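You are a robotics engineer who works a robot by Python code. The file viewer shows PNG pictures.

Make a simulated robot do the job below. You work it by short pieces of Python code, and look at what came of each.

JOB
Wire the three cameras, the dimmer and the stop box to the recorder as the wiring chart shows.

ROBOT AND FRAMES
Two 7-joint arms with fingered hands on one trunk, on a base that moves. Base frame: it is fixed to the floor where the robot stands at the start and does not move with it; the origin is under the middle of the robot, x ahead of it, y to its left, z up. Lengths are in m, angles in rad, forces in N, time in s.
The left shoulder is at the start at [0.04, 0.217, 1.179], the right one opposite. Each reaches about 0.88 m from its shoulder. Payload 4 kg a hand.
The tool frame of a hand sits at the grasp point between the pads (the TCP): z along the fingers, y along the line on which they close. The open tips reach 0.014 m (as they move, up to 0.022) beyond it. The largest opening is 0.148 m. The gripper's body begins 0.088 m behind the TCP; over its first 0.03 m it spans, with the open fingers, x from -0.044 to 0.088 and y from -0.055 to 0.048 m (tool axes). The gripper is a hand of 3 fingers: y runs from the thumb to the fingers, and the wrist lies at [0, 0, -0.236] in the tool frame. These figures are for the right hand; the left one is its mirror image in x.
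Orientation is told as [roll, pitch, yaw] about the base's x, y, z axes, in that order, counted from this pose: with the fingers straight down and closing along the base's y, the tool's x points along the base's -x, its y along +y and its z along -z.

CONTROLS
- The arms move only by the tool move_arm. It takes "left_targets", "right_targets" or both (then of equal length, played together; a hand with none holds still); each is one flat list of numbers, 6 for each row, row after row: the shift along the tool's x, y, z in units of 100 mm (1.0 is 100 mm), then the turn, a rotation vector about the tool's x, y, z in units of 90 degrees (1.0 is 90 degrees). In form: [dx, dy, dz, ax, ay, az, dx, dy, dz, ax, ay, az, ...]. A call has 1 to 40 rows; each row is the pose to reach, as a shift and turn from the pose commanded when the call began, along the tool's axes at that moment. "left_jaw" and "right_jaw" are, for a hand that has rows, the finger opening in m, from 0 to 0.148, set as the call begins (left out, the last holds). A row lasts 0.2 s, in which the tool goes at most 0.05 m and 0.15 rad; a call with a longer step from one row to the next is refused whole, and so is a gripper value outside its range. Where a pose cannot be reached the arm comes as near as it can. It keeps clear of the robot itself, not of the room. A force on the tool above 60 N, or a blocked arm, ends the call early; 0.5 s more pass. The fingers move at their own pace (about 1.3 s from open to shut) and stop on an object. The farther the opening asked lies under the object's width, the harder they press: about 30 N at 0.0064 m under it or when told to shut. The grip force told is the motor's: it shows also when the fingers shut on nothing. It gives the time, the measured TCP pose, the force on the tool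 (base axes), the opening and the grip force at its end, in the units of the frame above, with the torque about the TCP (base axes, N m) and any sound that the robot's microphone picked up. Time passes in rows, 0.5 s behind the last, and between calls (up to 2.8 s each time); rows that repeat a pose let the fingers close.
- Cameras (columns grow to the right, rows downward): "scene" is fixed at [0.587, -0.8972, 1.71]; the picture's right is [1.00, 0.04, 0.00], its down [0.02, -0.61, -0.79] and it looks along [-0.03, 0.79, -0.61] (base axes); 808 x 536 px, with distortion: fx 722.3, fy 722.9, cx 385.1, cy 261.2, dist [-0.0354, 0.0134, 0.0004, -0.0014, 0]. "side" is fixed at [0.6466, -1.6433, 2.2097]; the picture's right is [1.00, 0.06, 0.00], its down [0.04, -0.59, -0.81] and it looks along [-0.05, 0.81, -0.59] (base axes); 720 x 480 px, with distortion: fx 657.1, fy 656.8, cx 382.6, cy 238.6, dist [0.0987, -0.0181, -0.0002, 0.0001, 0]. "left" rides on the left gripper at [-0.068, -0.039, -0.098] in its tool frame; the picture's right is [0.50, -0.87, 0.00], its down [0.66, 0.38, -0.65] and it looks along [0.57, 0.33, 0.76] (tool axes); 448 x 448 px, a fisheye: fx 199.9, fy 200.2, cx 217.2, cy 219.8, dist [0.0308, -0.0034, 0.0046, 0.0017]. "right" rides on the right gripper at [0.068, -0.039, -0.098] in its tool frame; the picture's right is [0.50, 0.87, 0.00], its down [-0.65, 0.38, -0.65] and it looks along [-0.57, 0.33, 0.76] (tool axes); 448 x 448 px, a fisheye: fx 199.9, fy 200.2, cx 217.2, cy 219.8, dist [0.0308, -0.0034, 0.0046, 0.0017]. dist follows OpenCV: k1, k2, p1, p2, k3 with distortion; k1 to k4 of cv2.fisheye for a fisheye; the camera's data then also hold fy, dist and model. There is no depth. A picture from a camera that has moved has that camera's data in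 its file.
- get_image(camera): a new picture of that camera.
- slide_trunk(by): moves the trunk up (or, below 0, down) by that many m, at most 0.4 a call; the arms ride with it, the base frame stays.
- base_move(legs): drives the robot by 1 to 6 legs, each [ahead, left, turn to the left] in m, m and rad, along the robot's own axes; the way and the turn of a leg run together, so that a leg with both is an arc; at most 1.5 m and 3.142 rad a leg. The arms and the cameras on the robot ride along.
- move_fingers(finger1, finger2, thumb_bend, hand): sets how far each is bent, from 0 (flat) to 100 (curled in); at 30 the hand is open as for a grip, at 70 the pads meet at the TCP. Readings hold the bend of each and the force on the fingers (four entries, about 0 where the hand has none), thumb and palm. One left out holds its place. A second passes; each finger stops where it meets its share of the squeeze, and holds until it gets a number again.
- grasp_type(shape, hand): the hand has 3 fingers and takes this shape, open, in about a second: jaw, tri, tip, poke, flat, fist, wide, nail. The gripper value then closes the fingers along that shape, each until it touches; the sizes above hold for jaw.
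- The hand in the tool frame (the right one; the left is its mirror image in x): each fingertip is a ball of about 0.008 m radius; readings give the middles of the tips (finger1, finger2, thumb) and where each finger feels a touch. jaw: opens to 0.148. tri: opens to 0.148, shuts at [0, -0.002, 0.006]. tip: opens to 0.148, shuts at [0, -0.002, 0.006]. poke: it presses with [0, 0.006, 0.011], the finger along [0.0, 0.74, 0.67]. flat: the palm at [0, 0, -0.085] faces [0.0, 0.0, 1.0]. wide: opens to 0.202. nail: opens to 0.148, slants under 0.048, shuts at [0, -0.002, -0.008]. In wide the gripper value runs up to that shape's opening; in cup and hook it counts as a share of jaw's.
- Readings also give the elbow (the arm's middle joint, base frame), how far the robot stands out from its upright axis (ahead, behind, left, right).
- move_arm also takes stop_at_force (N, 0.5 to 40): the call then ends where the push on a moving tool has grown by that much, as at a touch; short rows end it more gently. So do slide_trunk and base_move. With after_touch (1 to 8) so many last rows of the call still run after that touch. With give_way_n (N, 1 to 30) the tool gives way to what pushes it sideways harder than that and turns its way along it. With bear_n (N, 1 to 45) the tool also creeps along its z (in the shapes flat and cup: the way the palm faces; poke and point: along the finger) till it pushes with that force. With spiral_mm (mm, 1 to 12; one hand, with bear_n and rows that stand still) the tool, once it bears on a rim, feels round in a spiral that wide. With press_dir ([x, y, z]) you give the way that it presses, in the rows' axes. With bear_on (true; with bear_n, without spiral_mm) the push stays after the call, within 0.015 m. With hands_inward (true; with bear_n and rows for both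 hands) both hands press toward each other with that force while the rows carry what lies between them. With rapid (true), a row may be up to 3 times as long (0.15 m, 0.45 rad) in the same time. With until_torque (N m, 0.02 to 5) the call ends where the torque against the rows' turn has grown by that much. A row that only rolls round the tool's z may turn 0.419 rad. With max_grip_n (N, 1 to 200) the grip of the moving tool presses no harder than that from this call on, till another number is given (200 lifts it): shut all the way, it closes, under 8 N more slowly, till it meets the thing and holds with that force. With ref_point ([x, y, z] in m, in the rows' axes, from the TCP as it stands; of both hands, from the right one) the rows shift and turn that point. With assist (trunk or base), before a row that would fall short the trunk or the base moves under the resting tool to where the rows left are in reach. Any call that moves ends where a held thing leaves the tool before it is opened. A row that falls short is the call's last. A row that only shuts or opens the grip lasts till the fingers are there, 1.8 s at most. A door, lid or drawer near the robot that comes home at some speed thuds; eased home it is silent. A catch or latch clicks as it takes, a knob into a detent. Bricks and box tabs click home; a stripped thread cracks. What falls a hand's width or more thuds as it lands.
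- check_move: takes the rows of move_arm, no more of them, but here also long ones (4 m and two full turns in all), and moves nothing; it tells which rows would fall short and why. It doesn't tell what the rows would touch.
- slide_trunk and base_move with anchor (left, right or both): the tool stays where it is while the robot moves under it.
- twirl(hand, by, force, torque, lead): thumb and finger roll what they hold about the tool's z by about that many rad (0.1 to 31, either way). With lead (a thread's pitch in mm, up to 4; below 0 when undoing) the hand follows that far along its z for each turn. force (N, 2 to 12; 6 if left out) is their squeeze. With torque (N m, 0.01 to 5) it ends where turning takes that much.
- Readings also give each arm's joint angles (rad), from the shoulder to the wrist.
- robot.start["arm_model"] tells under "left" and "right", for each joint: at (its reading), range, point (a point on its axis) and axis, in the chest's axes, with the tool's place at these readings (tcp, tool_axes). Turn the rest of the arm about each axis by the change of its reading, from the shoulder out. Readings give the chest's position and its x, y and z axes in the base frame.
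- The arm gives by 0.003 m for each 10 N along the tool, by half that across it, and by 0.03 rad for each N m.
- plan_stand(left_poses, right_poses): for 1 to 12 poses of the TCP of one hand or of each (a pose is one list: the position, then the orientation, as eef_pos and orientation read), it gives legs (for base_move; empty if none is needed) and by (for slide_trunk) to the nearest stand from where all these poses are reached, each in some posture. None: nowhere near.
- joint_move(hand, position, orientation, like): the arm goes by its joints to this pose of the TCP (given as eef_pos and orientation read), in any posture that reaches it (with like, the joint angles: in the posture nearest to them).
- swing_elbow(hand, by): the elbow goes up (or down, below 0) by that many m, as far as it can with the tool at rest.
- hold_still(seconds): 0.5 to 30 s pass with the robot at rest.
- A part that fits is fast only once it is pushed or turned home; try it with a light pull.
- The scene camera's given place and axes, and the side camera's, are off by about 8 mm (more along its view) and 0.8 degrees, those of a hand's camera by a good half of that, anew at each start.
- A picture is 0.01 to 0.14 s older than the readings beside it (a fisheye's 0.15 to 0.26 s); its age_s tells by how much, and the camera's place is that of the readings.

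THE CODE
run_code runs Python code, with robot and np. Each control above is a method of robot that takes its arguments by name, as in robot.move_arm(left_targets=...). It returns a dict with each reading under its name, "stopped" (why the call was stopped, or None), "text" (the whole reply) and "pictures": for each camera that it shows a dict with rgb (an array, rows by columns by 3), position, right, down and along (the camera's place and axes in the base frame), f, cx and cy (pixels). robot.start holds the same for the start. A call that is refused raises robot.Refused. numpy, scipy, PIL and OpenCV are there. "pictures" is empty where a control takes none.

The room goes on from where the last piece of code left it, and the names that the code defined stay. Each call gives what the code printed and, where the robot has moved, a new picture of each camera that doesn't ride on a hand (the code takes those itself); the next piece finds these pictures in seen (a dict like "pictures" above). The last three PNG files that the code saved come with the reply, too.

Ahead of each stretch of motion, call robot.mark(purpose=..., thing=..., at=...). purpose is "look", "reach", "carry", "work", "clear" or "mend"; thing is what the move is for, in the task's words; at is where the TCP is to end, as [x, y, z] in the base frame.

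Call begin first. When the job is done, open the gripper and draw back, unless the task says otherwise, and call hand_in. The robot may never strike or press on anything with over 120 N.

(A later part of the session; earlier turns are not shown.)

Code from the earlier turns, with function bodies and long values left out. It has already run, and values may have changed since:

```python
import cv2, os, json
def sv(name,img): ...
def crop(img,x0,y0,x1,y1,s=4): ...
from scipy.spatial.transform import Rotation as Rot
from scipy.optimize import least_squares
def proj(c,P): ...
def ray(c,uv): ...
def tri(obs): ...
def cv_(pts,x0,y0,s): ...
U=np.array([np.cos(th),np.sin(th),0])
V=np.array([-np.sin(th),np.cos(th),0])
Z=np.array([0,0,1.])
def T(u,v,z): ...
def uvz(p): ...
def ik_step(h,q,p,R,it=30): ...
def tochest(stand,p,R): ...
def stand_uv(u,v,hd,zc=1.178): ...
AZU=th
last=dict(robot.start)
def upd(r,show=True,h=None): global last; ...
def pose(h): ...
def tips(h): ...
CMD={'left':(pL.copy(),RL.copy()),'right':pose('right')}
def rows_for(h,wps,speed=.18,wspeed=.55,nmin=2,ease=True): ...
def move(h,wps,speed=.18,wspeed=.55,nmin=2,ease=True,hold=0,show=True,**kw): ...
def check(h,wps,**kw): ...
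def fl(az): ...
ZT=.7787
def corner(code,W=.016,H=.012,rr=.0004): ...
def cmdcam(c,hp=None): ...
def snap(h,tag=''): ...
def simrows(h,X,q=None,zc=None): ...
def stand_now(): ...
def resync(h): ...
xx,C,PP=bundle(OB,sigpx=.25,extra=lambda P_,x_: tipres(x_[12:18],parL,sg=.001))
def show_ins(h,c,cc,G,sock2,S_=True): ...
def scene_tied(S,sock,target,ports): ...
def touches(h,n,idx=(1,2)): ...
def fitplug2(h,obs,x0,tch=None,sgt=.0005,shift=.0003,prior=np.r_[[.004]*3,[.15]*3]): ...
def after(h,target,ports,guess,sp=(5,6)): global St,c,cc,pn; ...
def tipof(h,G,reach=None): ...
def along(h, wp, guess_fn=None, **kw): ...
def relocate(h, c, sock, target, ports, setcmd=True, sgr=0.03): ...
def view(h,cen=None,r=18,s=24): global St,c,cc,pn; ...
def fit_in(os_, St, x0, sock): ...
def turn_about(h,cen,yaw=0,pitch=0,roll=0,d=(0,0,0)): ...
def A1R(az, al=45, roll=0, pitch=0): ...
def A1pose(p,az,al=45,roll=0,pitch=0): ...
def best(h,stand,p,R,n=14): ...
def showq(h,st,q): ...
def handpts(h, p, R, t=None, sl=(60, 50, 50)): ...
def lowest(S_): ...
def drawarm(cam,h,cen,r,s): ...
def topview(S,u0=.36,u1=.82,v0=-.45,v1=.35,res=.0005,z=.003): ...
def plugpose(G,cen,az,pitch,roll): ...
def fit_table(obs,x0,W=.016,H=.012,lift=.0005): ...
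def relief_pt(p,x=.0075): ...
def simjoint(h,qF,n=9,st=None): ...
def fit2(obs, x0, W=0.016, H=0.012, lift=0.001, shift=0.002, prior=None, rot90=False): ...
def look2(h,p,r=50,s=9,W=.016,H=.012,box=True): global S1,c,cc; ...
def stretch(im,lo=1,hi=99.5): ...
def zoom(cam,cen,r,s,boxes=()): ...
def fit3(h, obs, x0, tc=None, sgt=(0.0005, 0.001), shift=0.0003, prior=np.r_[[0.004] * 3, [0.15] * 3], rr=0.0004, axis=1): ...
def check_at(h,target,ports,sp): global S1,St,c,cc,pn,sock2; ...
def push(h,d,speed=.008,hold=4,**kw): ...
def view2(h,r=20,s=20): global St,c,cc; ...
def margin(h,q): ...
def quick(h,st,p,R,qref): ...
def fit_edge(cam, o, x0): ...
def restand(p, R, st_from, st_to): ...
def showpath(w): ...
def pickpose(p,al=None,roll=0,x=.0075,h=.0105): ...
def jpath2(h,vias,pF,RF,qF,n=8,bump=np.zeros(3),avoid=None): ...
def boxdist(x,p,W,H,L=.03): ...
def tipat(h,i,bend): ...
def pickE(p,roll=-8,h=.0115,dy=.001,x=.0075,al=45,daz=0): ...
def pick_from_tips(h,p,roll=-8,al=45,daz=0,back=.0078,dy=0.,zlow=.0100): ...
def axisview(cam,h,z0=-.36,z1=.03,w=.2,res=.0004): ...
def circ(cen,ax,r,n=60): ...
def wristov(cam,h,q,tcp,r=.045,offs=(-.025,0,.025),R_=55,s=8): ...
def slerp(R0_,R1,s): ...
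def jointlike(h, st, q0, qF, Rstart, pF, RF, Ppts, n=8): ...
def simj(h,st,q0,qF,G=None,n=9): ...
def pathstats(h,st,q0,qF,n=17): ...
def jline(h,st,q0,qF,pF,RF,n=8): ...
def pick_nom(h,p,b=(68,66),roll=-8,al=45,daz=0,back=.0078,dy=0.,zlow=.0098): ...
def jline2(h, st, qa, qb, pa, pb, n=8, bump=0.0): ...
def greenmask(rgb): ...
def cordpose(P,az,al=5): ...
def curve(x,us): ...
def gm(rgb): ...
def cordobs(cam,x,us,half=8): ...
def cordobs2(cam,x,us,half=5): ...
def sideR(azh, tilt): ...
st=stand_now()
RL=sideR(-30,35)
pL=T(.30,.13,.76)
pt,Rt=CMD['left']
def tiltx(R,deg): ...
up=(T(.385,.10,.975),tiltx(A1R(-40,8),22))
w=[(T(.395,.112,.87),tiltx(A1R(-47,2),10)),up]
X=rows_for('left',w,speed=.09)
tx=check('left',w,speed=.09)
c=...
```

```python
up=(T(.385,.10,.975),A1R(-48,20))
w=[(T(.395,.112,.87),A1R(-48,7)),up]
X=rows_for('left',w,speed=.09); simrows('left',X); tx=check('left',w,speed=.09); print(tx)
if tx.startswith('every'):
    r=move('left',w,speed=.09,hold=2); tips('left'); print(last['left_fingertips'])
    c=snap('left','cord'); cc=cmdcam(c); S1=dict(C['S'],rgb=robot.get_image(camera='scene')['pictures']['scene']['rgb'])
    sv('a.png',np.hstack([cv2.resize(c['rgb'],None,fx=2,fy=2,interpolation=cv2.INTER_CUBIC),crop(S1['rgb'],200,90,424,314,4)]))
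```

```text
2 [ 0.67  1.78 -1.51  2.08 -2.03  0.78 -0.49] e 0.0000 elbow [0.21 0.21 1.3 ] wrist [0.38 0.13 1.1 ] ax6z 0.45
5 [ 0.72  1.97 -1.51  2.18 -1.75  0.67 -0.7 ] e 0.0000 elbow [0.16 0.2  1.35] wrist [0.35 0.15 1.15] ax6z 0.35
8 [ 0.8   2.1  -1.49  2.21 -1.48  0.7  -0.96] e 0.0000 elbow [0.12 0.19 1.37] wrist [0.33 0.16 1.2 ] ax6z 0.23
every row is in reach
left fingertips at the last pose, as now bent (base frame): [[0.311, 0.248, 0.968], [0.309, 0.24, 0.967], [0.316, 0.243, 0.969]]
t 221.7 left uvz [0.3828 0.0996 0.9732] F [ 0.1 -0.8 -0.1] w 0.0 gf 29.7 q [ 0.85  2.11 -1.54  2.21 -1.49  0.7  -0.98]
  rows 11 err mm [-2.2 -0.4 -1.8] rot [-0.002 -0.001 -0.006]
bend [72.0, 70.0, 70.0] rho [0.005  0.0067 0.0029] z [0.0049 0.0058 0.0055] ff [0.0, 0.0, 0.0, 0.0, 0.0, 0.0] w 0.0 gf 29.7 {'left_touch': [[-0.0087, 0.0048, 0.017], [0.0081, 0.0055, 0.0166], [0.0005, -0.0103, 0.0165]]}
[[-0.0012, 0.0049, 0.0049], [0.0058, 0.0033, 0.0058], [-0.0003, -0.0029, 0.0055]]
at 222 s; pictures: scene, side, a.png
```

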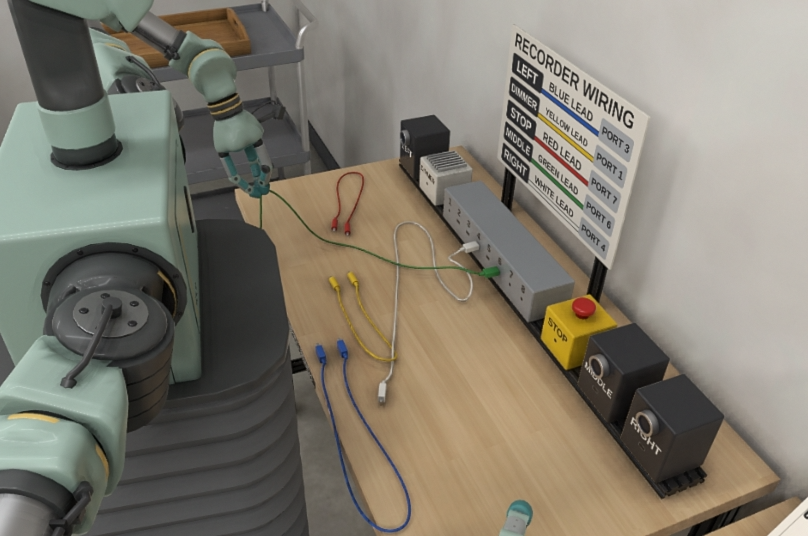

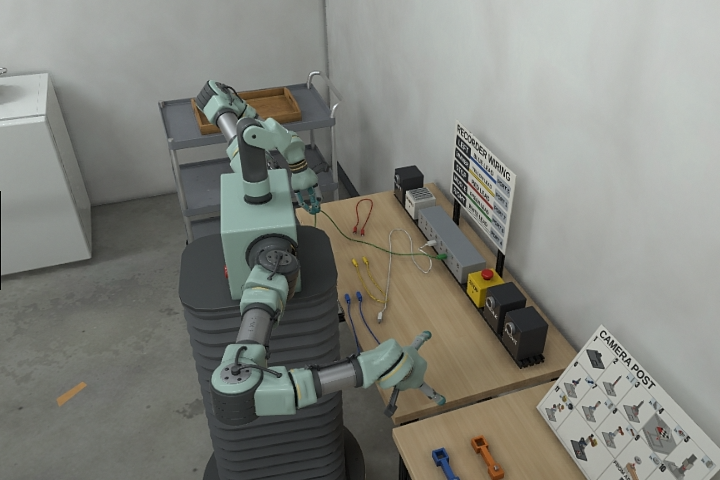

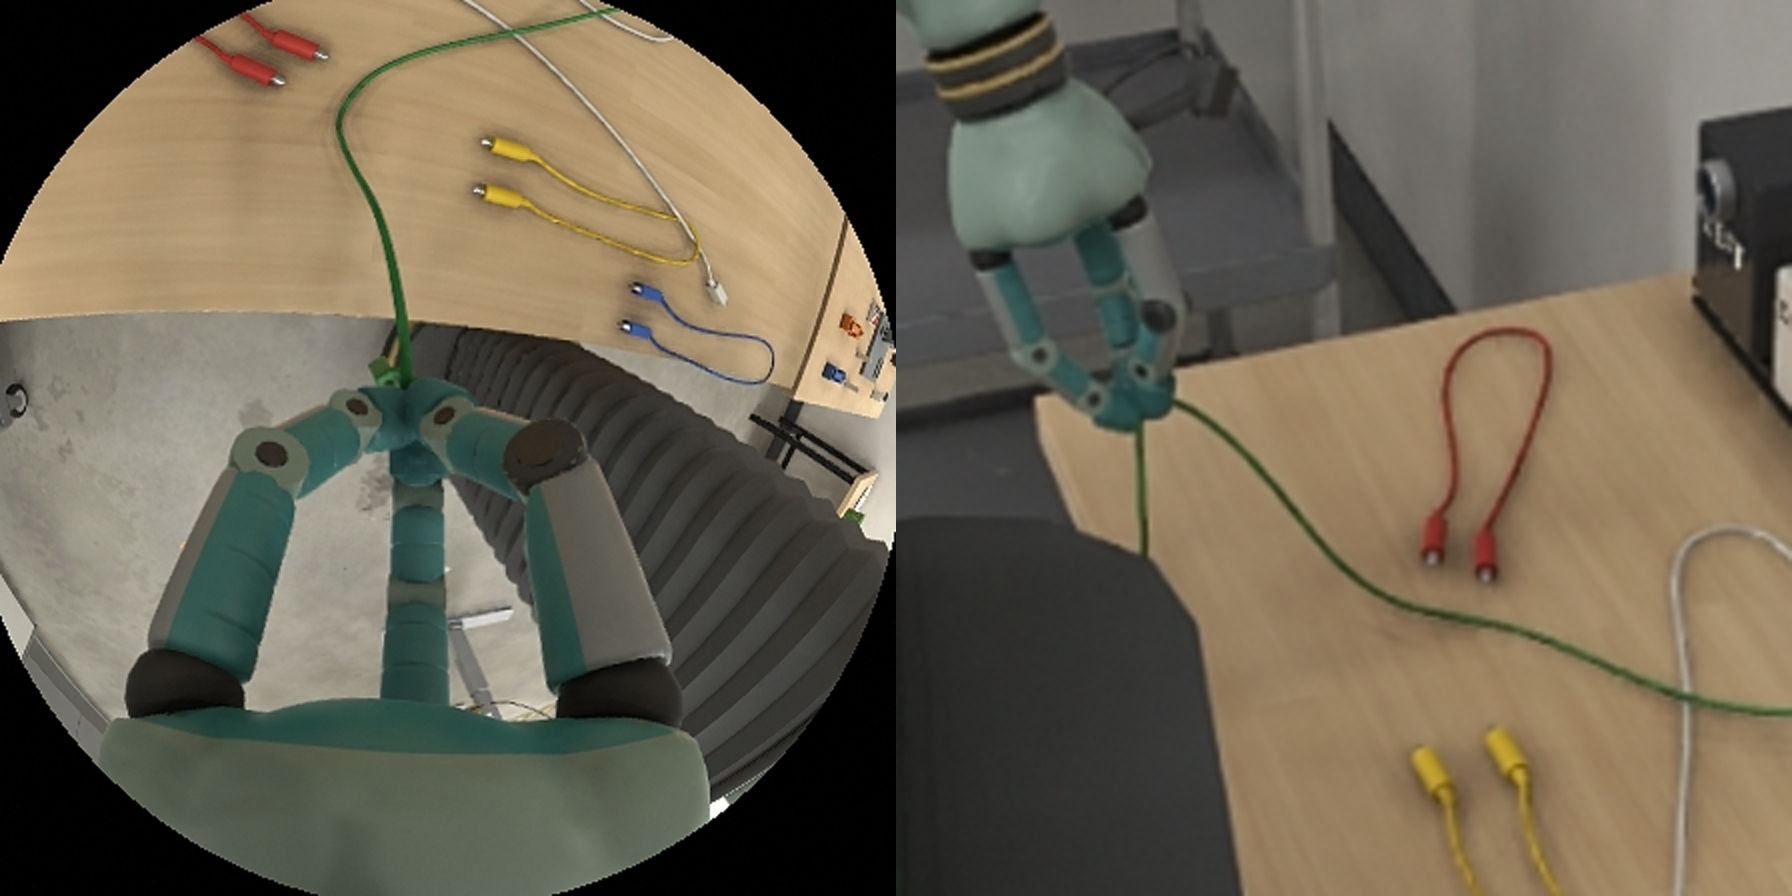

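```python
c=snap('left','cord'); cc=cmdcam(c); S1=dict(C['S'],rgb=robot.get_image(camera='scene')['pictures']['scene']['rgb']); D1=dict(C['D'],rgb=robot.get_image(camera='side')['pictures']['side']['rgb'])
pt,Rt=CMD['left']; print('cam',uvz(cc['position']),'pinch',uvz(pt+Rt@[0,0,.006]))
sv('a.png',np.hstack([stretch(crop(c['rgb'],172,166,212,206,22)),crop(S1['rgb'],235,175,290,230,16)]))
for px in([192,186],):
    d=ray(cc,px)[0]
    for z in(.86,.83,.80,.77):
        P=cc['position']+d*(z-cc['position'][2])/d[2]; print(z,uvz(P).round(3),'dist %.3f'%np.linalg.norm(P-cc['position']),proj(S1,P).round(1))
```

```text
cam [0.44   0.1371 1.081 ] pinch [0.3864 0.0985 0.9694]
0.86 [0.364 0.084 0.86 ] dist 0.240 [[257.5 240.6]]
0.83 [0.354 0.077 0.83 ] dist 0.272 [[254.8 256. ]]
0.8 [0.343 0.069 0.8  ] dist 0.305 [[252.1 271.2]]
0.77 [0.333 0.062 0.77 ] dist 0.337 [[249.4 286.2]]
at 225 s; pictures: a.png
```

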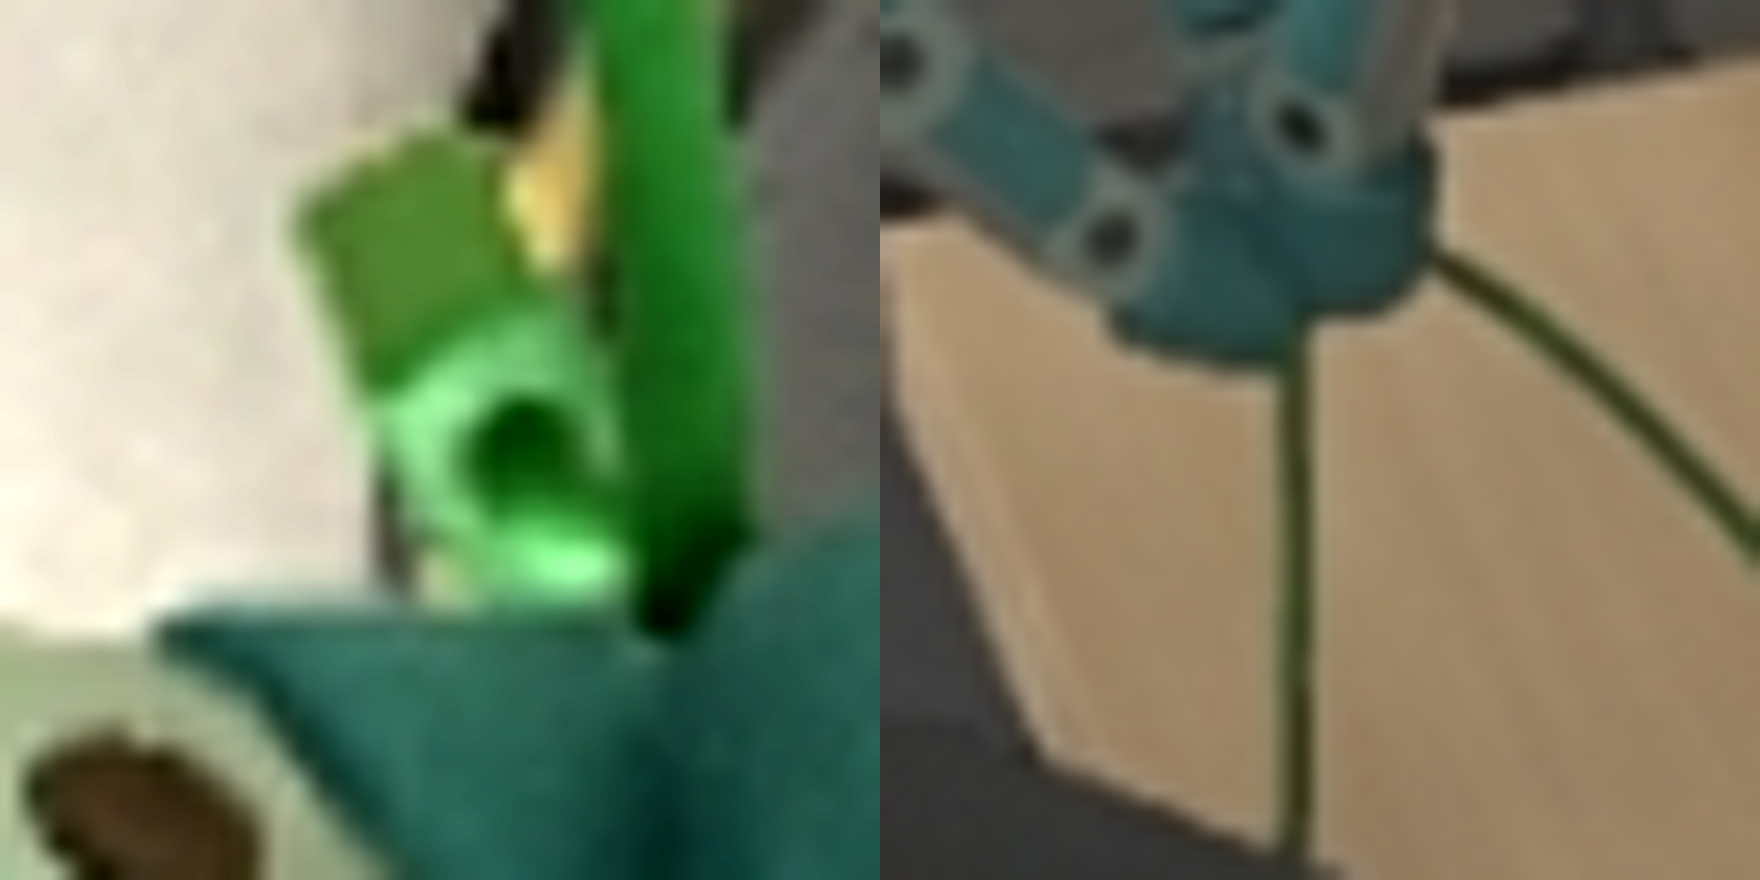

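```python
sMID=T(.779,-.462,.834); sRIG=T(.779,-.581,.834); w1p=np.r_[T(.4736,-.306,ZT+.008),AZU+np.radians(-115),0,0]
qi=np.array([0.89,0.31,-1.91,1.09,0.64,-2.33,-1.55]); qp=np.array([0.72,1.46,-1.8,1.36,-0.64,1.14,-2.64])
def one(h,s_,pose_,qr):
    q,e=ik_step(h,qr,*tochest(s_,*pose_),120); return 'x' if e>1e-3 else '%s m%.2f'%(q.round(1).tolist(),margin(h,q))
for v in(-.66,-.72,-.78):
  for hd,zc in((.259,1.21),(.41,1.21),(.259,1.15)):
    s_=stand_uv(.068,v,hd,zc); print(v,hd,zc)
    print('   MID',one('left',s_,A1pose(sMID-.024*U,0,47,90),qi),' RIG pre',one('left',s_,A1pose(sRIG-.07*U,0,47,90),qi),' RIG',one('left',s_,A1pose(sRIG-.024*U,0,47,90),qi))
    print('   w1',best('left',s_,*pick_nom('left',w1p,roll=-3),n=12))
```

```text
-0.66 0.259 1.21
   MID [1.0, 0.2, -1.9, 0.8, 0.7, -2.1, -1.7] m0.56  RIG pre [1.0, -0.1, -1.9, 0.7, 0.7, -2.3, -1.7] m0.30  RIG x
   w1 {1: (np.float64(0.3), [0.8, 1.14, -1.25, 1.07, -1.53, 1.82, -2.7]), -1: (np.float64(0.19), [0.65, 1.11, -0.96, 1.07, 2.67, -1.94, 1.69])}
-0.66 0.41 1.21
   MID [1.0, -0.1, -2.0, 0.5, 0.6, -1.8, -1.9] m0.30  RIG pre x  RIG x
   w1 {-1: (np.float64(0.24), [0.84, 0.88, -1.01, 0.91, 2.63, -2.12, 1.78]), 1: (np.float64(0.23), [1.0, 0.92, -1.41, 0.91, -1.61, 1.92, -2.77])}
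-0.66 0.259 1.15
   MID [1.1, 0.3, -1.8, 1.1, 0.8, -2.4, -1.7] m0.51  RIG pre [1.0, 0.0, -1.7, 1.0, 0.8, -2.6, -1.7] m0.25  RIG [1.1, -0.1, -1.9, 0.7, 0.8, -2.2, -1.8] m0.32
   w1 {1: (np.float64(0.39), [0.92, 1.24, -1.3, 1.23, -1.51, 1.86, -2.62]), -1: (np.float64(0.11), [0.72, 1.21, -0.97, 1.23, 2.76, -1.98, 1.83])}
-0.72 0.259 1.21
   MID [1.0, 0.3, -2.0, 1.0, 0.7, -2.1, -1.7] m0.60  RIG pre [1.0, 0.1, -1.8, 1.0, 0.7, -2.4, -1.6] m0.45  RIG [1.0, -0.0, -2.0, 0.6, 0.7, -2.0, -1.8] m0.37
   w1 {-1: (np.float64(0.17), [0.65, 1.04, -0.8, 0.77, 2.69, -2.24, 1.67])}
-0.72 0.41 1.21
   MID [1.0, 0.1, -2.0, 0.7, 0.6, -1.9, -1.8] m0.47  RIG pre [1.0, -0.1, -2.0, 0.7, 0.7, -2.1, -1.8] m0.27  RIG x
   w1 {-1: (np.float64(0.2), [0.92, 0.8, -1.0, 0.52, 2.66, -2.35, 1.65])}
-0.72 0.259 1.15
   MID [1.1, 0.4, -1.9, 1.2, 0.7, -2.3, -1.7] m0.56  RIG pre [1.0, 0.2, -1.6, 1.2, 0.8, -2.7, -1.6] m0.20  RIG [1.1, 0.1, -1.8, 1.0, 0.8, -2.3, -1.7] m0.52
   w1 {1: (np.float64(0.1), [1.04, 1.23, -1.49, 0.97, -1.53, 2.02, -2.91]), -1: (np.float64(0.02), [0.75, 1.19, -0.97, 0.97, 2.84, -2.2, 1.76])}
-0.78 0.259 1.21
   MID [1.1, 0.4, -2.0, 1.1, 0.6, -2.0, -1.7] m0.57  RIG pre [1.0, 0.3, -1.8, 1.1, 0.7, -2.4, -1.6] m0.43  RIG [1.0, 0.2, -1.9, 0.8, 0.7, -2.1, -1.7] m0.56
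   w1 {}
-0.78 0.41 1.21
   MID [1.1, 0.2, -2.1, 0.8, 0.5, -1.8, -1.8] m0.50  RIG pre [1.0, 0.1, -1.9, 0.9, 0.7, -2.2, -1.7] m0.46  RIG [1.0, -0.1, -2.0, 0.5, 0.6, -1.8, -1.9] m0.30
   w1 {}
-0.78 0.259 1.15
   MID [1.1, 0.5, -1.9, 1.3, 0.7, -2.2, -1.7] m0.63  RIG pre [1.0, 0.4, -1.6, 1.4, 0.8, -2.6, -1.6] m0.23  RIG [1.1, 0.3, -1.8, 1.1, 0.8, -2.4, -1.7] m0.51
   w1 {1: (np.float64(0.08), [1.37, 1.04, -2.49, 0.52, -1.0, 2.16, 2.85])}
at 225 s; pictures: none, as the robot has not moved
```

```python
st=stand_now(); stN=stand_uv(.068,-.68,.24,st[3]); stL=(*stN[:3],1.175)
def cordR(azx,lean=18,azl=-75):
    # tool x toward azx, then the fingers leaned toward azl
    R=A1R(azx+90,0); f,l=fl(AZU+np.radians(azl)); return Rot.from_rotvec(-np.radians(lean)*l).as_matrix()@R
RT=cordR(-78,20,-55); pT=T(.63,-.44,1.04)
fw=restand(pT,RT,stN,st); print(uvz(fw[0]),uvz(RT[:,2]),uvz(RT[:,0]))
w=[(T(.50,.05,1.02),slerp(CMD['left'][1],fw[1],.4)),fw]
X=rows_for('left',w,speed=.14); q=simrows('left',X); print(check('left',w,speed=.14))
for p in (T(.63,-.44,.945),T(.62,-.40,.88),T(.60,-.33,.81)):
    q,e=ik_step('left',q,*tochest(stL,p,RT),80); print(q.round(2),e)
gp=np.r_[T(.63,-.44,ZT+.008),AZU+np.radians(-75),0,0]; print(best('left',stL,*pick_nom('left',gp,roll=-3),n=16))
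```

```text
[ 0.6688 -0.1079  1.04  ] [ 0.1962 -0.2802 -0.9397] [ 0.1761 -0.9327  0.3148]
2 [ 0.79  1.98 -1.28  2.16 -1.57  0.88 -0.63] e 0.0000 elbow [0.15 0.2  1.36] wrist [0.39 0.14 1.22] ax6z 0.25
5 [ 0.74  1.77 -0.96  2.1  -1.72  1.18 -0.21] e 0.0000 elbow [0.21 0.21 1.31] wrist [0.46 0.1  1.25] ax6z 0.27
8 [ 0.81  1.43 -0.74  2.   -2.03  1.61  0.12] e 0.0000 elbow [0.3  0.19 1.23] wrist [0.53 0.04 1.26] ax6z 0.28
11 [ 1.    1.16 -0.82  1.86 -2.23  1.81  0.33] e 0.0000 elbow [0.38 0.15 1.19] wrist [ 0.59 -0.01  1.26] ax6z 0.27
13 [ 1.07  1.05 -0.88  1.78 -2.28  1.83  0.43] e 0.0000 elbow [0.41 0.12 1.19] wrist [ 0.62 -0.04  1.26] ax6z 0.27
every row is in reach
left fingertips at the last pose, as now bent (base frame): [[0.652, 0.165, 1.033], [0.658, 0.161, 1.035], [0.659, 0.169, 1.034]]
[ 1.06  1.05 -0.88  1.78 -2.28  1.82  0.43] 2.4898151041199843e-05
[ 0.85  1.12 -0.82  1.75 -2.23  1.63  0.39] 0.00019616911030696124
[ 0.58  1.21 -0.73  1.64 -2.1   1.39  0.25] 1.4814688261416312e-05
{1: (np.float64(1.13), [1.0, 1.13, -1.44, 1.33, -1.1, 1.0, -1.67]), -1: (np.float64(0.59), [0.58, 1.02, -0.71, 1.33, 2.27, -1.31, 2.28])}
at 226 s; pictures: scene, side
```

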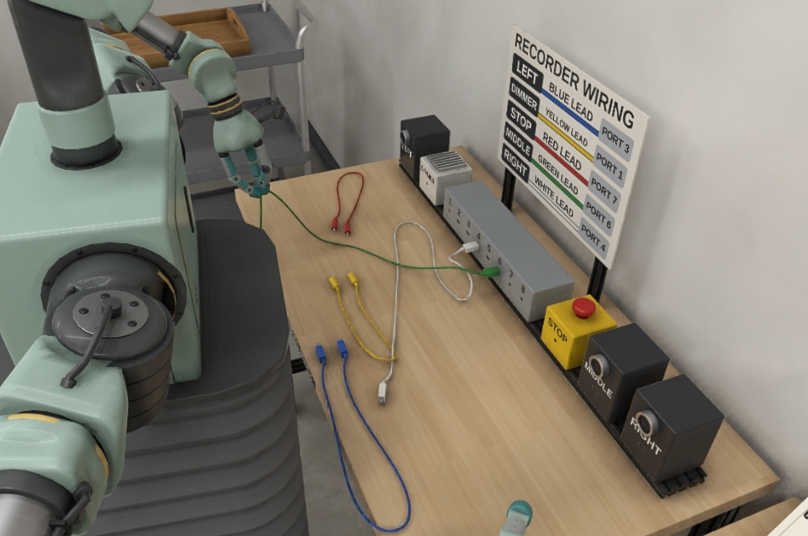

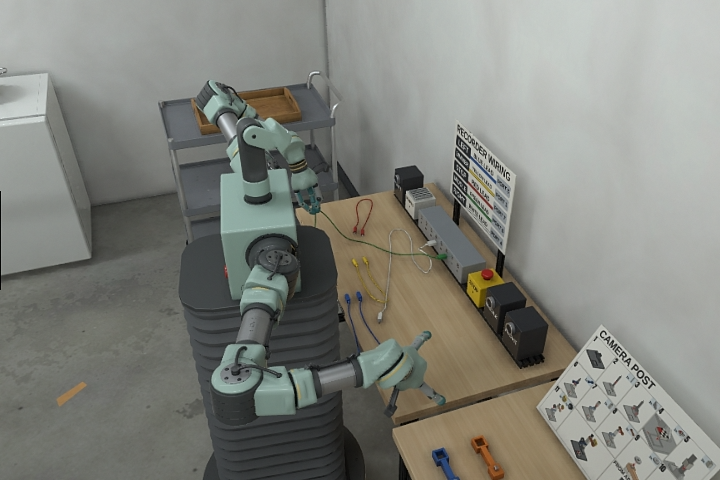

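```python
robot.mark(purpose='mend',thing='green lead: carry the hanging plug toward the MIDDLE camera',at=[float(a) for a in pT])
r=move('left',w,speed=.14); tips('left')
c=snap('left','cord'); cr=snap('right','park')
sv('a.png',np.hstack([cv2.resize(c['rgb'],None,fx=2,fy=2,interpolation=cv2.INTER_CUBIC),cv2.resize(cr['rgb'],None,fx=2,fy=2,interpolation=cv2.INTER_CUBIC)]))
```

```text
t 230.3 left uvz [ 0.6677 -0.1082  1.0382] F [-0.5  0.6 -0.3] w 0.0 gf 29.8 q [ 1.03  1.06 -0.81  1.82 -2.32  1.88  0.42]
  rows 14 err mm [-1.1 -0.3 -1.8] rot [ 0.006  0.001 -0.001]
bend [72.0, 70.0, 70.0] rho [0.005  0.0067 0.0029] z [0.0049 0.0058 0.0055] ff [0.1, 0.1, 0.0, 0.1, 0.0, 0.2] w 0.0 gf 29.8 {'left_touch': [[-0.0087, 0.0048, 0.017], [0.0081, 0.0055, 0.0166], [0.0005, -0.0103, 0.0165]]}
at 230 s; pictures: scene, side, a.png
```

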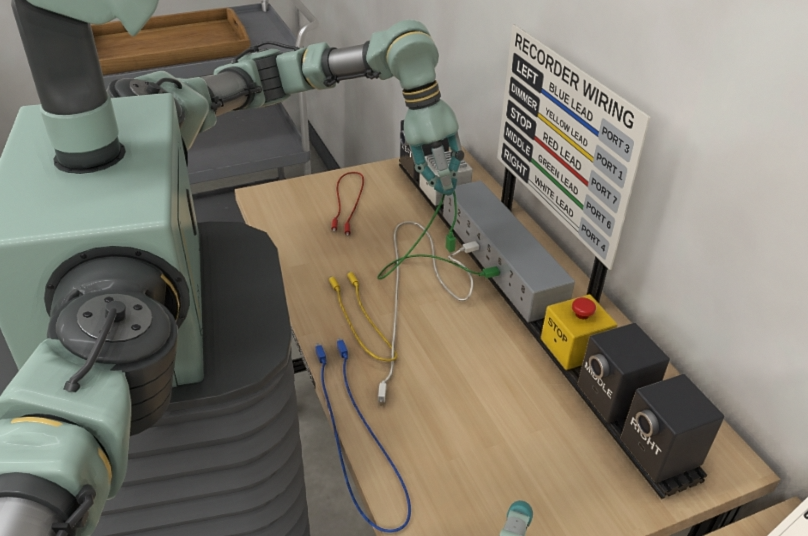

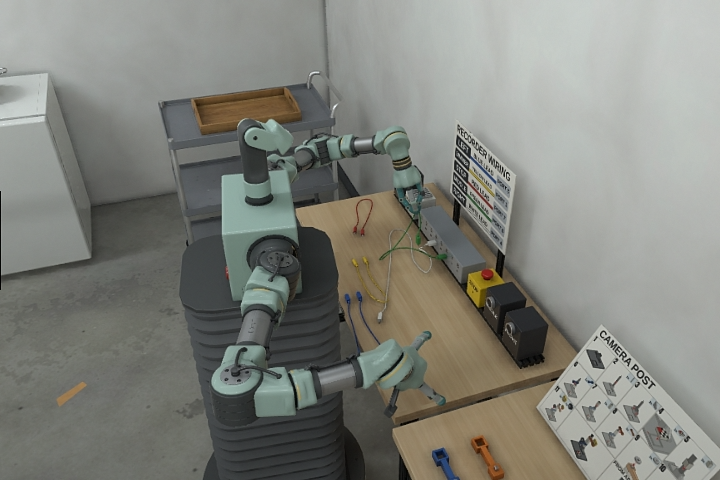

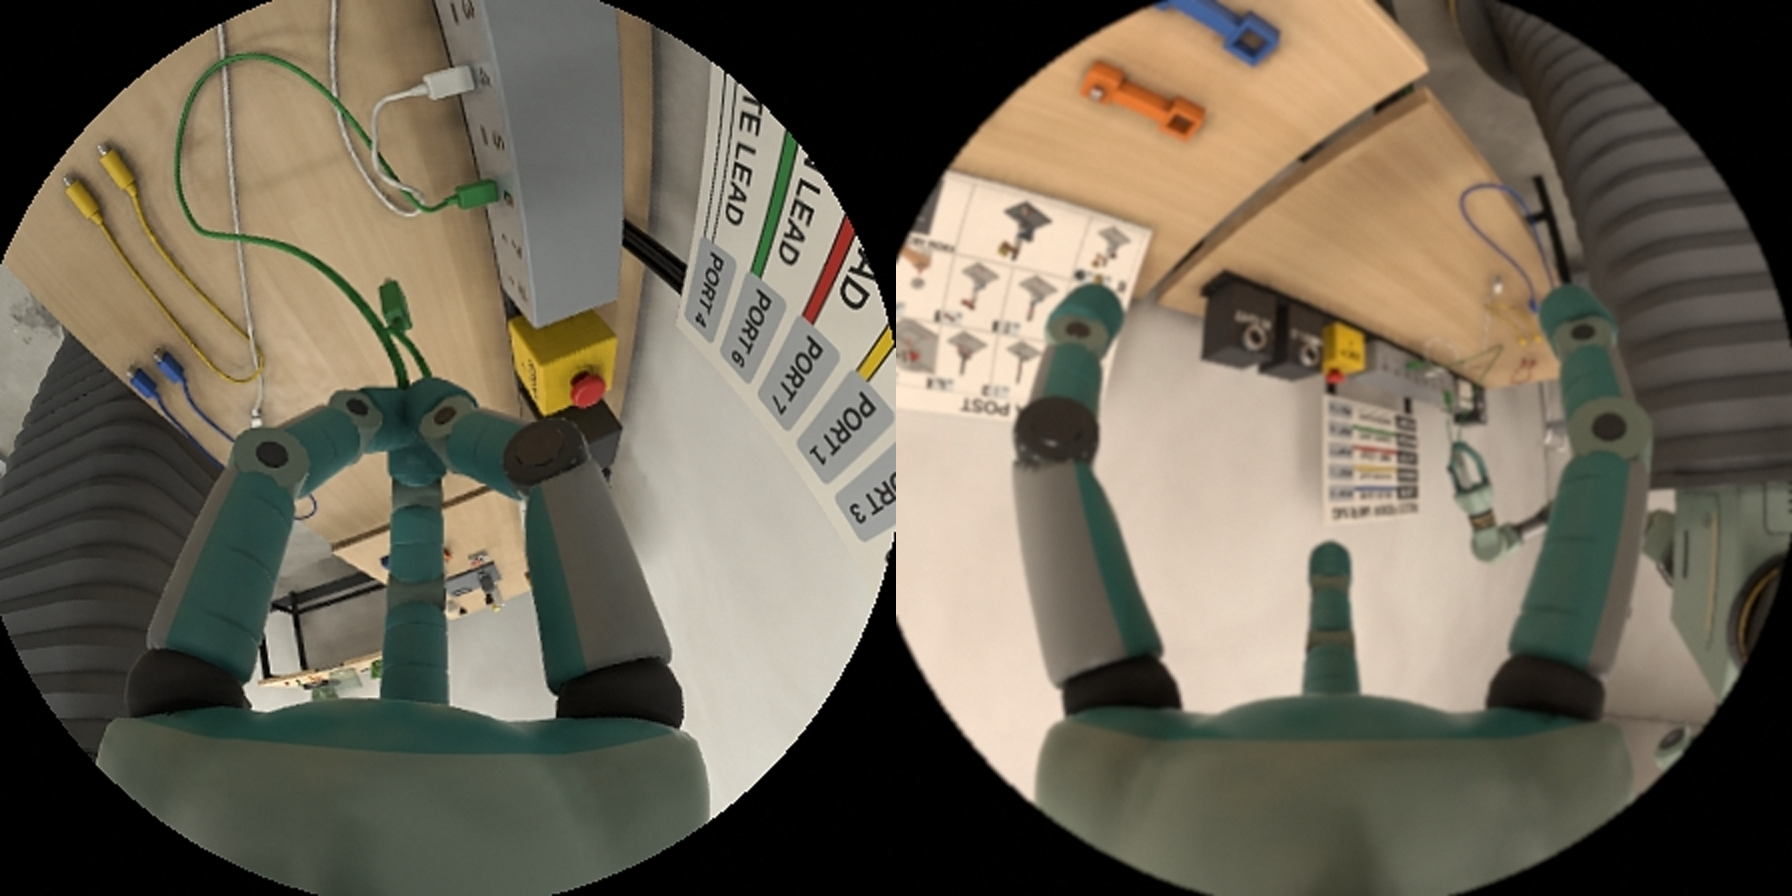

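```python
def drive2(pts,**kw):
    x_,y_,h0=last['robot x, y, heading']; cur=np.array([x_,y_]); legs=[]
    for u,v,hd in pts:
        d=T(u,v,0)[:2]-cur; ps=hd-h0; a=h0+ps/2; k=1 if abs(ps)<1e-4 else (ps/2)/np.sin(ps/2)
        legs.append([float(k*(np.cos(a)*d[0]+np.sin(a)*d[1])),float(k*(-np.sin(a)*d[0]+np.cos(a)*d[1])),float(ps)]); cur=cur+d; h0=hd
    s0=stand_now(); r=upd(robot.base_move(legs=legs,**kw)); b=last['robot x, y, heading']; print('base',uvz([b[0],b[1],0])[:2],b[2])
    for h in('left','right'): CMD[h]=restand(*CMD[h],s0,stand_now())
    return r
r=drive2([(.074,-.44,.255),(.066,-.68,.24)])
for h in('left','right'): print(h,(uvz(pose(h)[0]-CMD[h][0])*1000).round(1))
c=snap('left','cord'); cc=cmdcam(c); S1=dict(C['S'],rgb=robot.get_image(camera='scene')['pictures']['scene']['rgb'])
sv('a.png',np.hstack([cv2.resize(c['rgb'],None,fx=2,fy=2,interpolation=cv2.INTER_CUBIC),crop(S1['rgb'],370,190,594,414,4)]))
```

```text
t 233.6 left uvz [ 0.6256 -0.4425  1.0399] F [ 0.  -0.2 -1. ] w 0.0 gf 29.8 q [ 1.03  1.06 -0.81  1.82 -2.31  1.88  0.42]
t 233.6 right uvz [ 0.3103 -1.1562  1.1094] F [-0.5  0.4 -0.5] w 0.1478 gf 0.0 q [ 1.32  1.9  -1.32  2.08  2.56 -1.23 -1.64]
base [ 0.0604 -0.6848] 0.24
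left [ 3.2  2.3 -0.1]
right [ 4.7  0.8 -1.8]
at 234 s; pictures: scene, side, a.png
```

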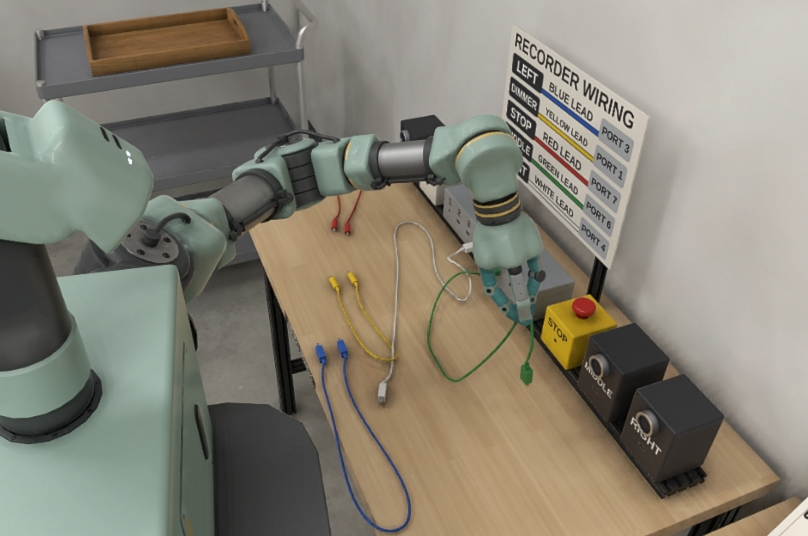

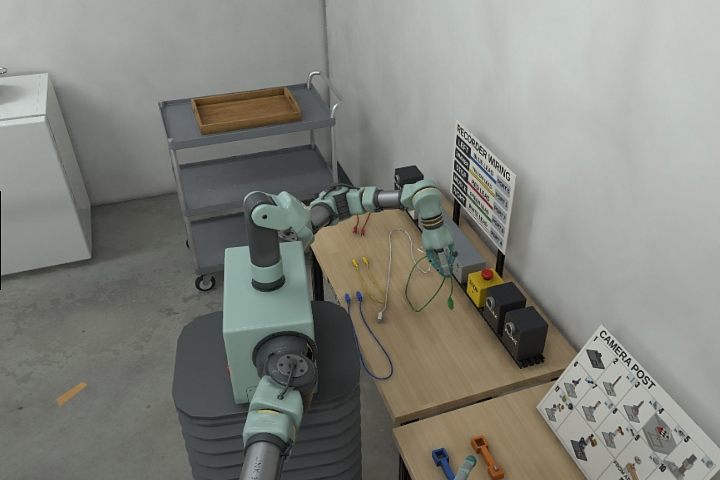

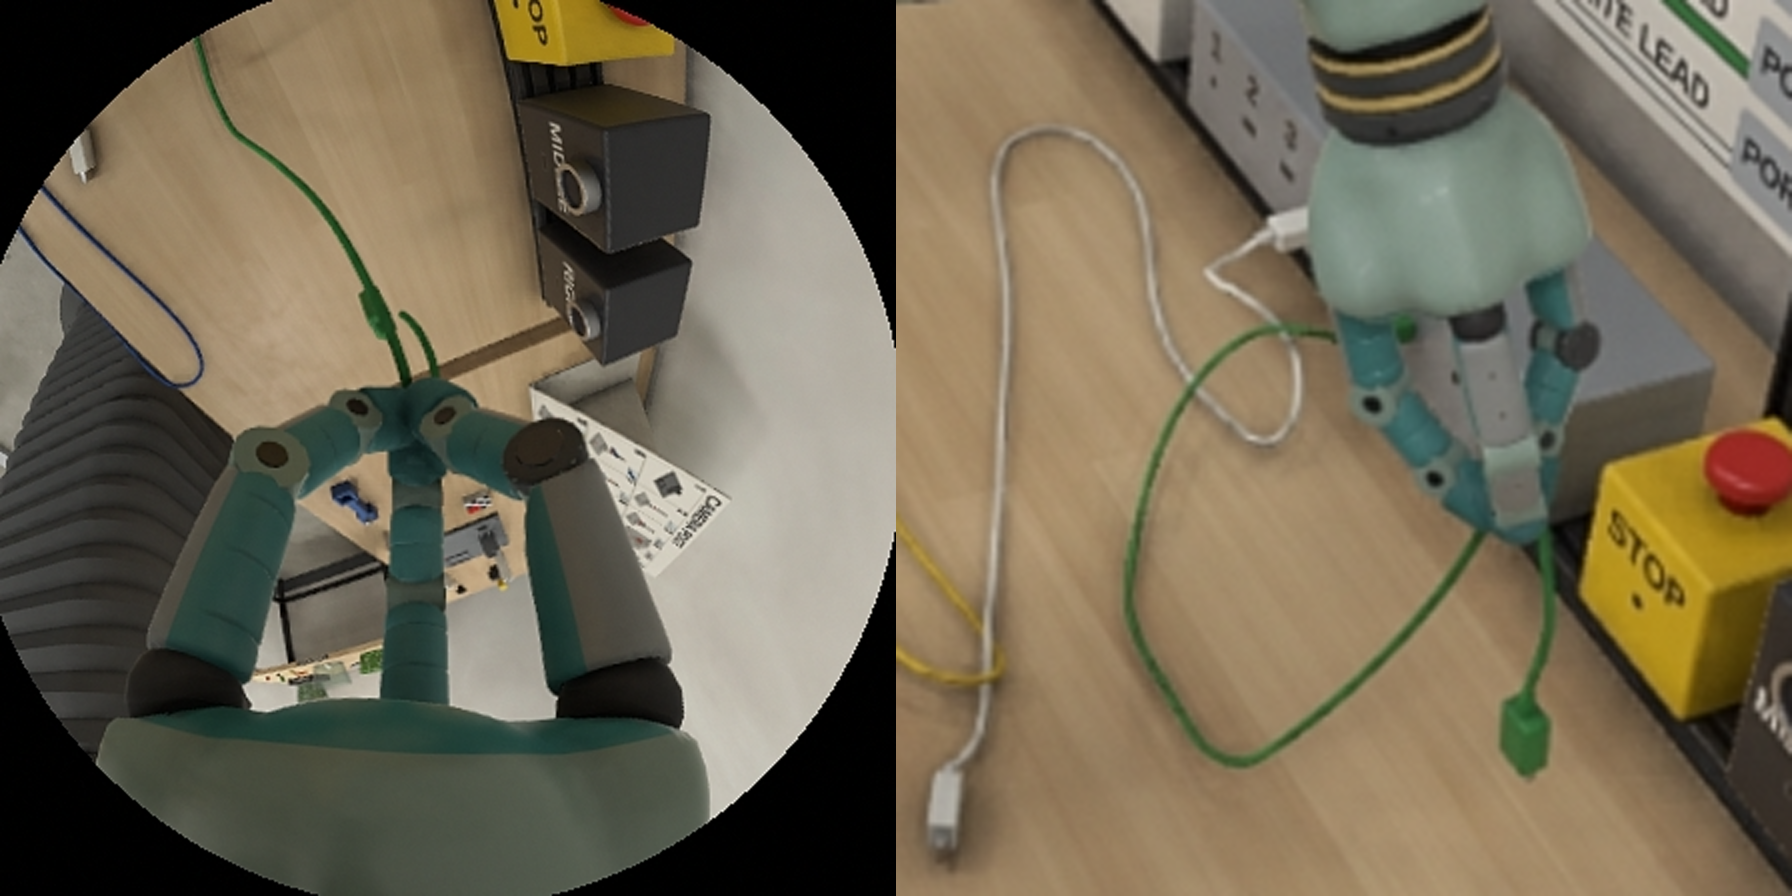

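```python
resync('left'); resync('right')
c=snap('left','cord'); cc=cmdcam(c); S1=dict(C['S'],rgb=robot.get_image(camera='scene')['pictures']['scene']['rgb'])
P,res=tri([(cc,[188,157]),(S1,[527,374])]); print(uvz(P),res)
sv('a.png',np.hstack([zoom(cc,P,22,20),zoom(S1,P,22,20)]))
```

```text
[ 0.6257 -0.4716  0.9369] [array([4.3, 0.2]), array([-3.3,  0.3])]
crop origin 170 135 scale 20 size 880 
crop origin 502 352 scale 20 size 880
at 237 s; pictures: a.png
```

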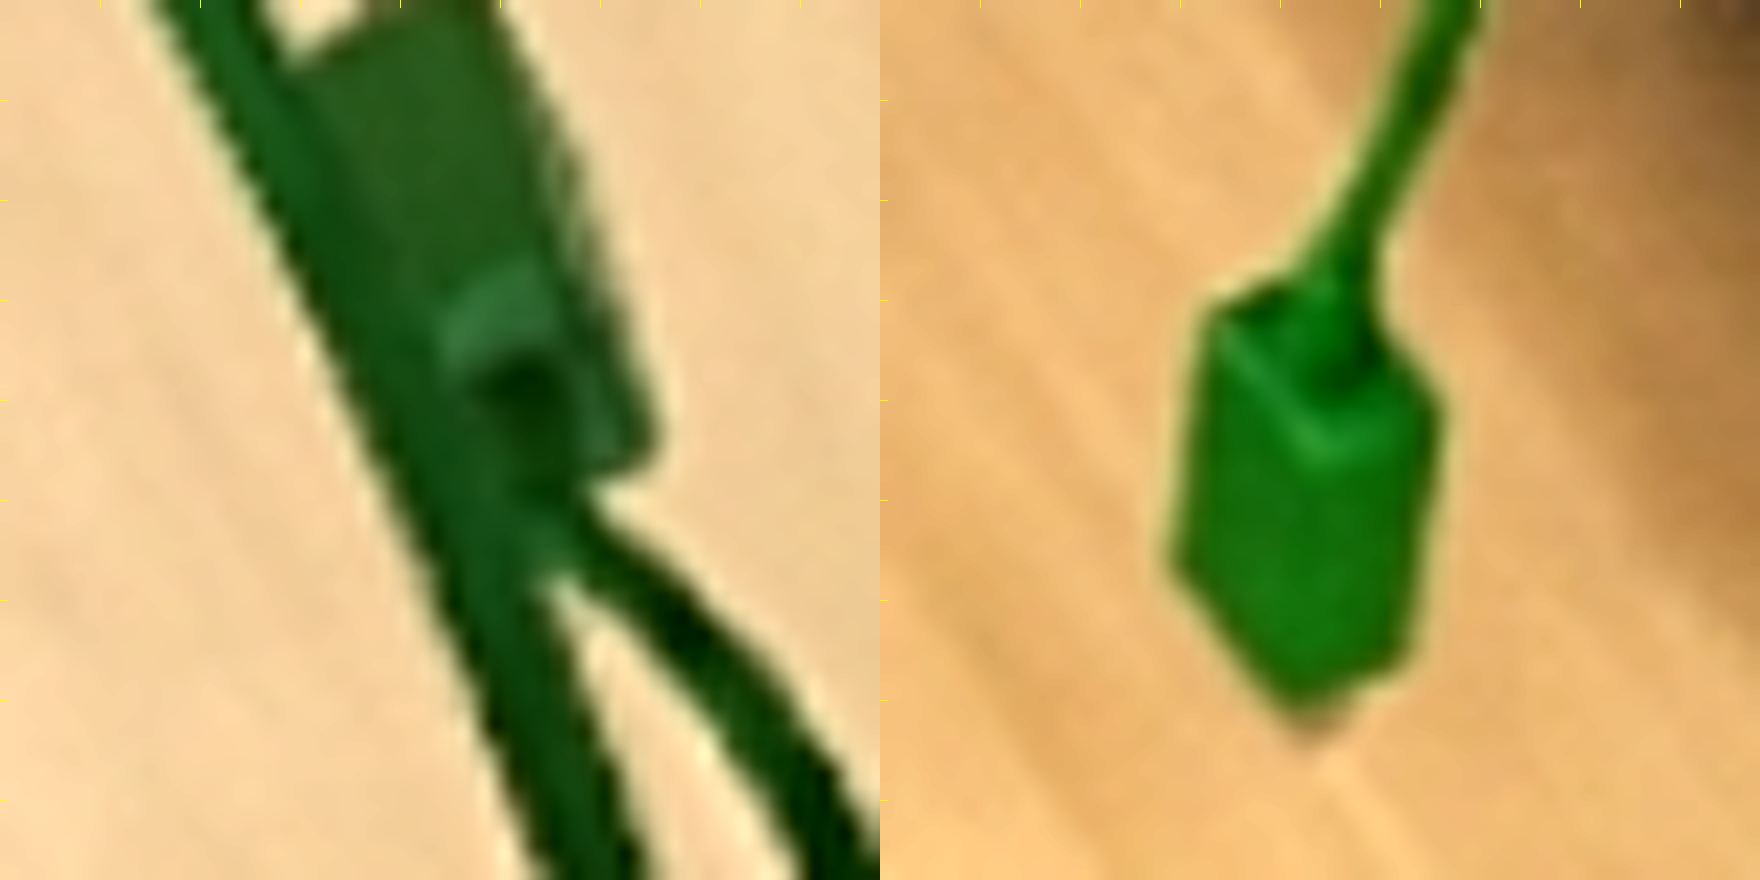

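```python
os_=cv_({'rRb':(330,312),'rRt':(445,462),'rLt':(568,405),'fRb':(290,565),'fRt':(420,720),'fLt':(532,662)},502,352,20)
oh=cv_({'rLt':(665,455),'fRb':(290,70),'rRb':(420,305),'rLb':(585,232)},170,135,20)
R00=np.c_[-Z,U,-V]
def f(x):
    R=Rot.from_rotvec(x[3:6]).as_matrix()@R00
    return np.r_[((proj(S1,[x[:3]+R@corner(k,.012,.016) for k in os_])-np.array(list(os_.values())))/.4).ravel(),((proj(cc,[x[:3]+x[6]*U+R@corner(k,.012,.016) for k in oh])-np.array(list(oh.values())))/.8).ravel(),x[6]/.01]
so=least_squares(f,np.r_[P,0,0,0,0],x_scale=[.001]*3+[.05]*3+[.001]); x=so.x; R=Rot.from_rotvec(x[3:6]).as_matrix()@R00
print(uvz(x[:3]),'axis',uvz(R[:,0]).round(2),'wide',uvz(R[:,2]).round(2),np.degrees(np.arctan2(R[:,2]@V,R[:,2]@U)).round(),'rms',np.sqrt(np.mean(so.fun**2)),x[6])
pt,Rt=CMD['left']; pinch=pt+Rt@[0,0,.006]; print('pinch',uvz(pinch),'tip',uvz(x[:3]+.024*R[:,0]),'tool x',uvz(Rt[:,0]))
```

```text
[ 0.6293 -0.4663  0.9267] axis [ 0.05  0.03 -1.  ] wide [ 0.05 -1.   -0.03] -87.0 rms 1.0224149314210602 0.0027843843612867314
pinch [ 0.6259 -0.4445  1.0336] tip [ 0.6306 -0.4657  0.9027] tool x [ 0.174  -0.9343  0.3113]
at 237 s; pictures: none, as the robot has not moved
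```

```python
BY=-.087
pins=[T(.638,-.488,.916),T(.635,-.455,.892),T(.630,-.412,.845),T(.627,-.390,.803)]
RT=CMD['left'][1]; RE=cordR(-80,10,-60)
w=[(p-R_@np.array([0,0,.006]),R_) for p,R_ in zip(pins,[slerp(RT,RE,s) for s in(.1,.3,.7,1)])]
robot.mark(purpose='mend',thing='green lead: lay its plug down before the MIDDLE camera',at=[float(a) for a in w[-1][0]])
r=upd(robot.slide_trunk(by=BY))
for h in('left','right'): CMD[h]=(CMD[h][0]+BY*Z,CMD[h][1])
X=rows_for('left',w,speed=.07); simrows('left',X); tx=check('left',w,speed=.07); print(tx)
if tx.startswith('every'):
    r=move('left',w,speed=.07,hold=1)
    c=snap('left','cord'); cc=cmdcam(c); S1=dict(C['S'],rgb=robot.get_image(camera='scene')['pictures']['scene']['rgb'])
    sv('a.png',np.hstack([cv2.resize(c['rgb'],None,fx=2,fy=2,interpolation=cv2.INTER_CUBIC),crop(S1['rgb'],370,260,594,484,4)]))
```

```text
t 239.0 left uvz [ 0.6254 -0.4401  0.951 ] F [-0.1  1.5  0. ] w 0.0 gf 29.8 q [ 1.04  1.06 -0.81  1.82 -2.31  1.88  0.42]
t 239.0 right uvz [ 0.3103 -1.1548  1.0247] F [0.5 0.1 0.1] w 0.1478 gf 0.1 q [ 1.32  1.9  -1.31  2.08  2.56 -1.23 -1.64]
2 [ 1.08  0.96 -0.91  1.76 -2.35  1.84  0.47] e 0.0000 elbow [ 0.39 -0.23  1.08] wrist [ 0.59 -0.41  1.16] ax6z 0.29
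5 [ 1.06  0.96 -0.95  1.72 -2.35  1.8   0.46] e 0.0000 elbow [ 0.39 -0.23  1.08] wrist [ 0.59 -0.41  1.13] ax6z 0.30
8 [ 1.01  1.01 -0.98  1.66 -2.31  1.74  0.37] e 0.0000 elbow [ 0.37 -0.22  1.07] wrist [ 0.6  -0.38  1.1 ] ax6z 0.32
11 [ 0.97  1.02 -1.02  1.59 -2.3   1.69  0.32] e 0.0000 elbow [ 0.36 -0.22  1.07] wrist [ 0.6  -0.36  1.07] ax6z 0.35
14 [ 0.95  1.02 -1.06  1.53 -2.3   1.64  0.29] e 0.0001 elbow [ 0.36 -0.22  1.06] wrist [ 0.61 -0.35  1.04] ax6z 0.37
every row is in reach
left fingertips at the last pose, as now bent (base frame): [[0.726, -0.108, 0.803], [0.732, -0.113, 0.802], [0.734, -0.104, 0.802]]
t 243.1 left uvz [ 0.6283 -0.3872  0.8071] F [-0.7 -0.2  0.2] w 0.0 gf 30.0 q [ 0.86  1.02 -0.94  1.58 -2.36  1.7   0.27]
  rows 16 err mm [ 1.8  1.9 -1.8] rot [ 1.757 -0.077 -0.659]
at 243 s; pictures: scene, side, a.png
```

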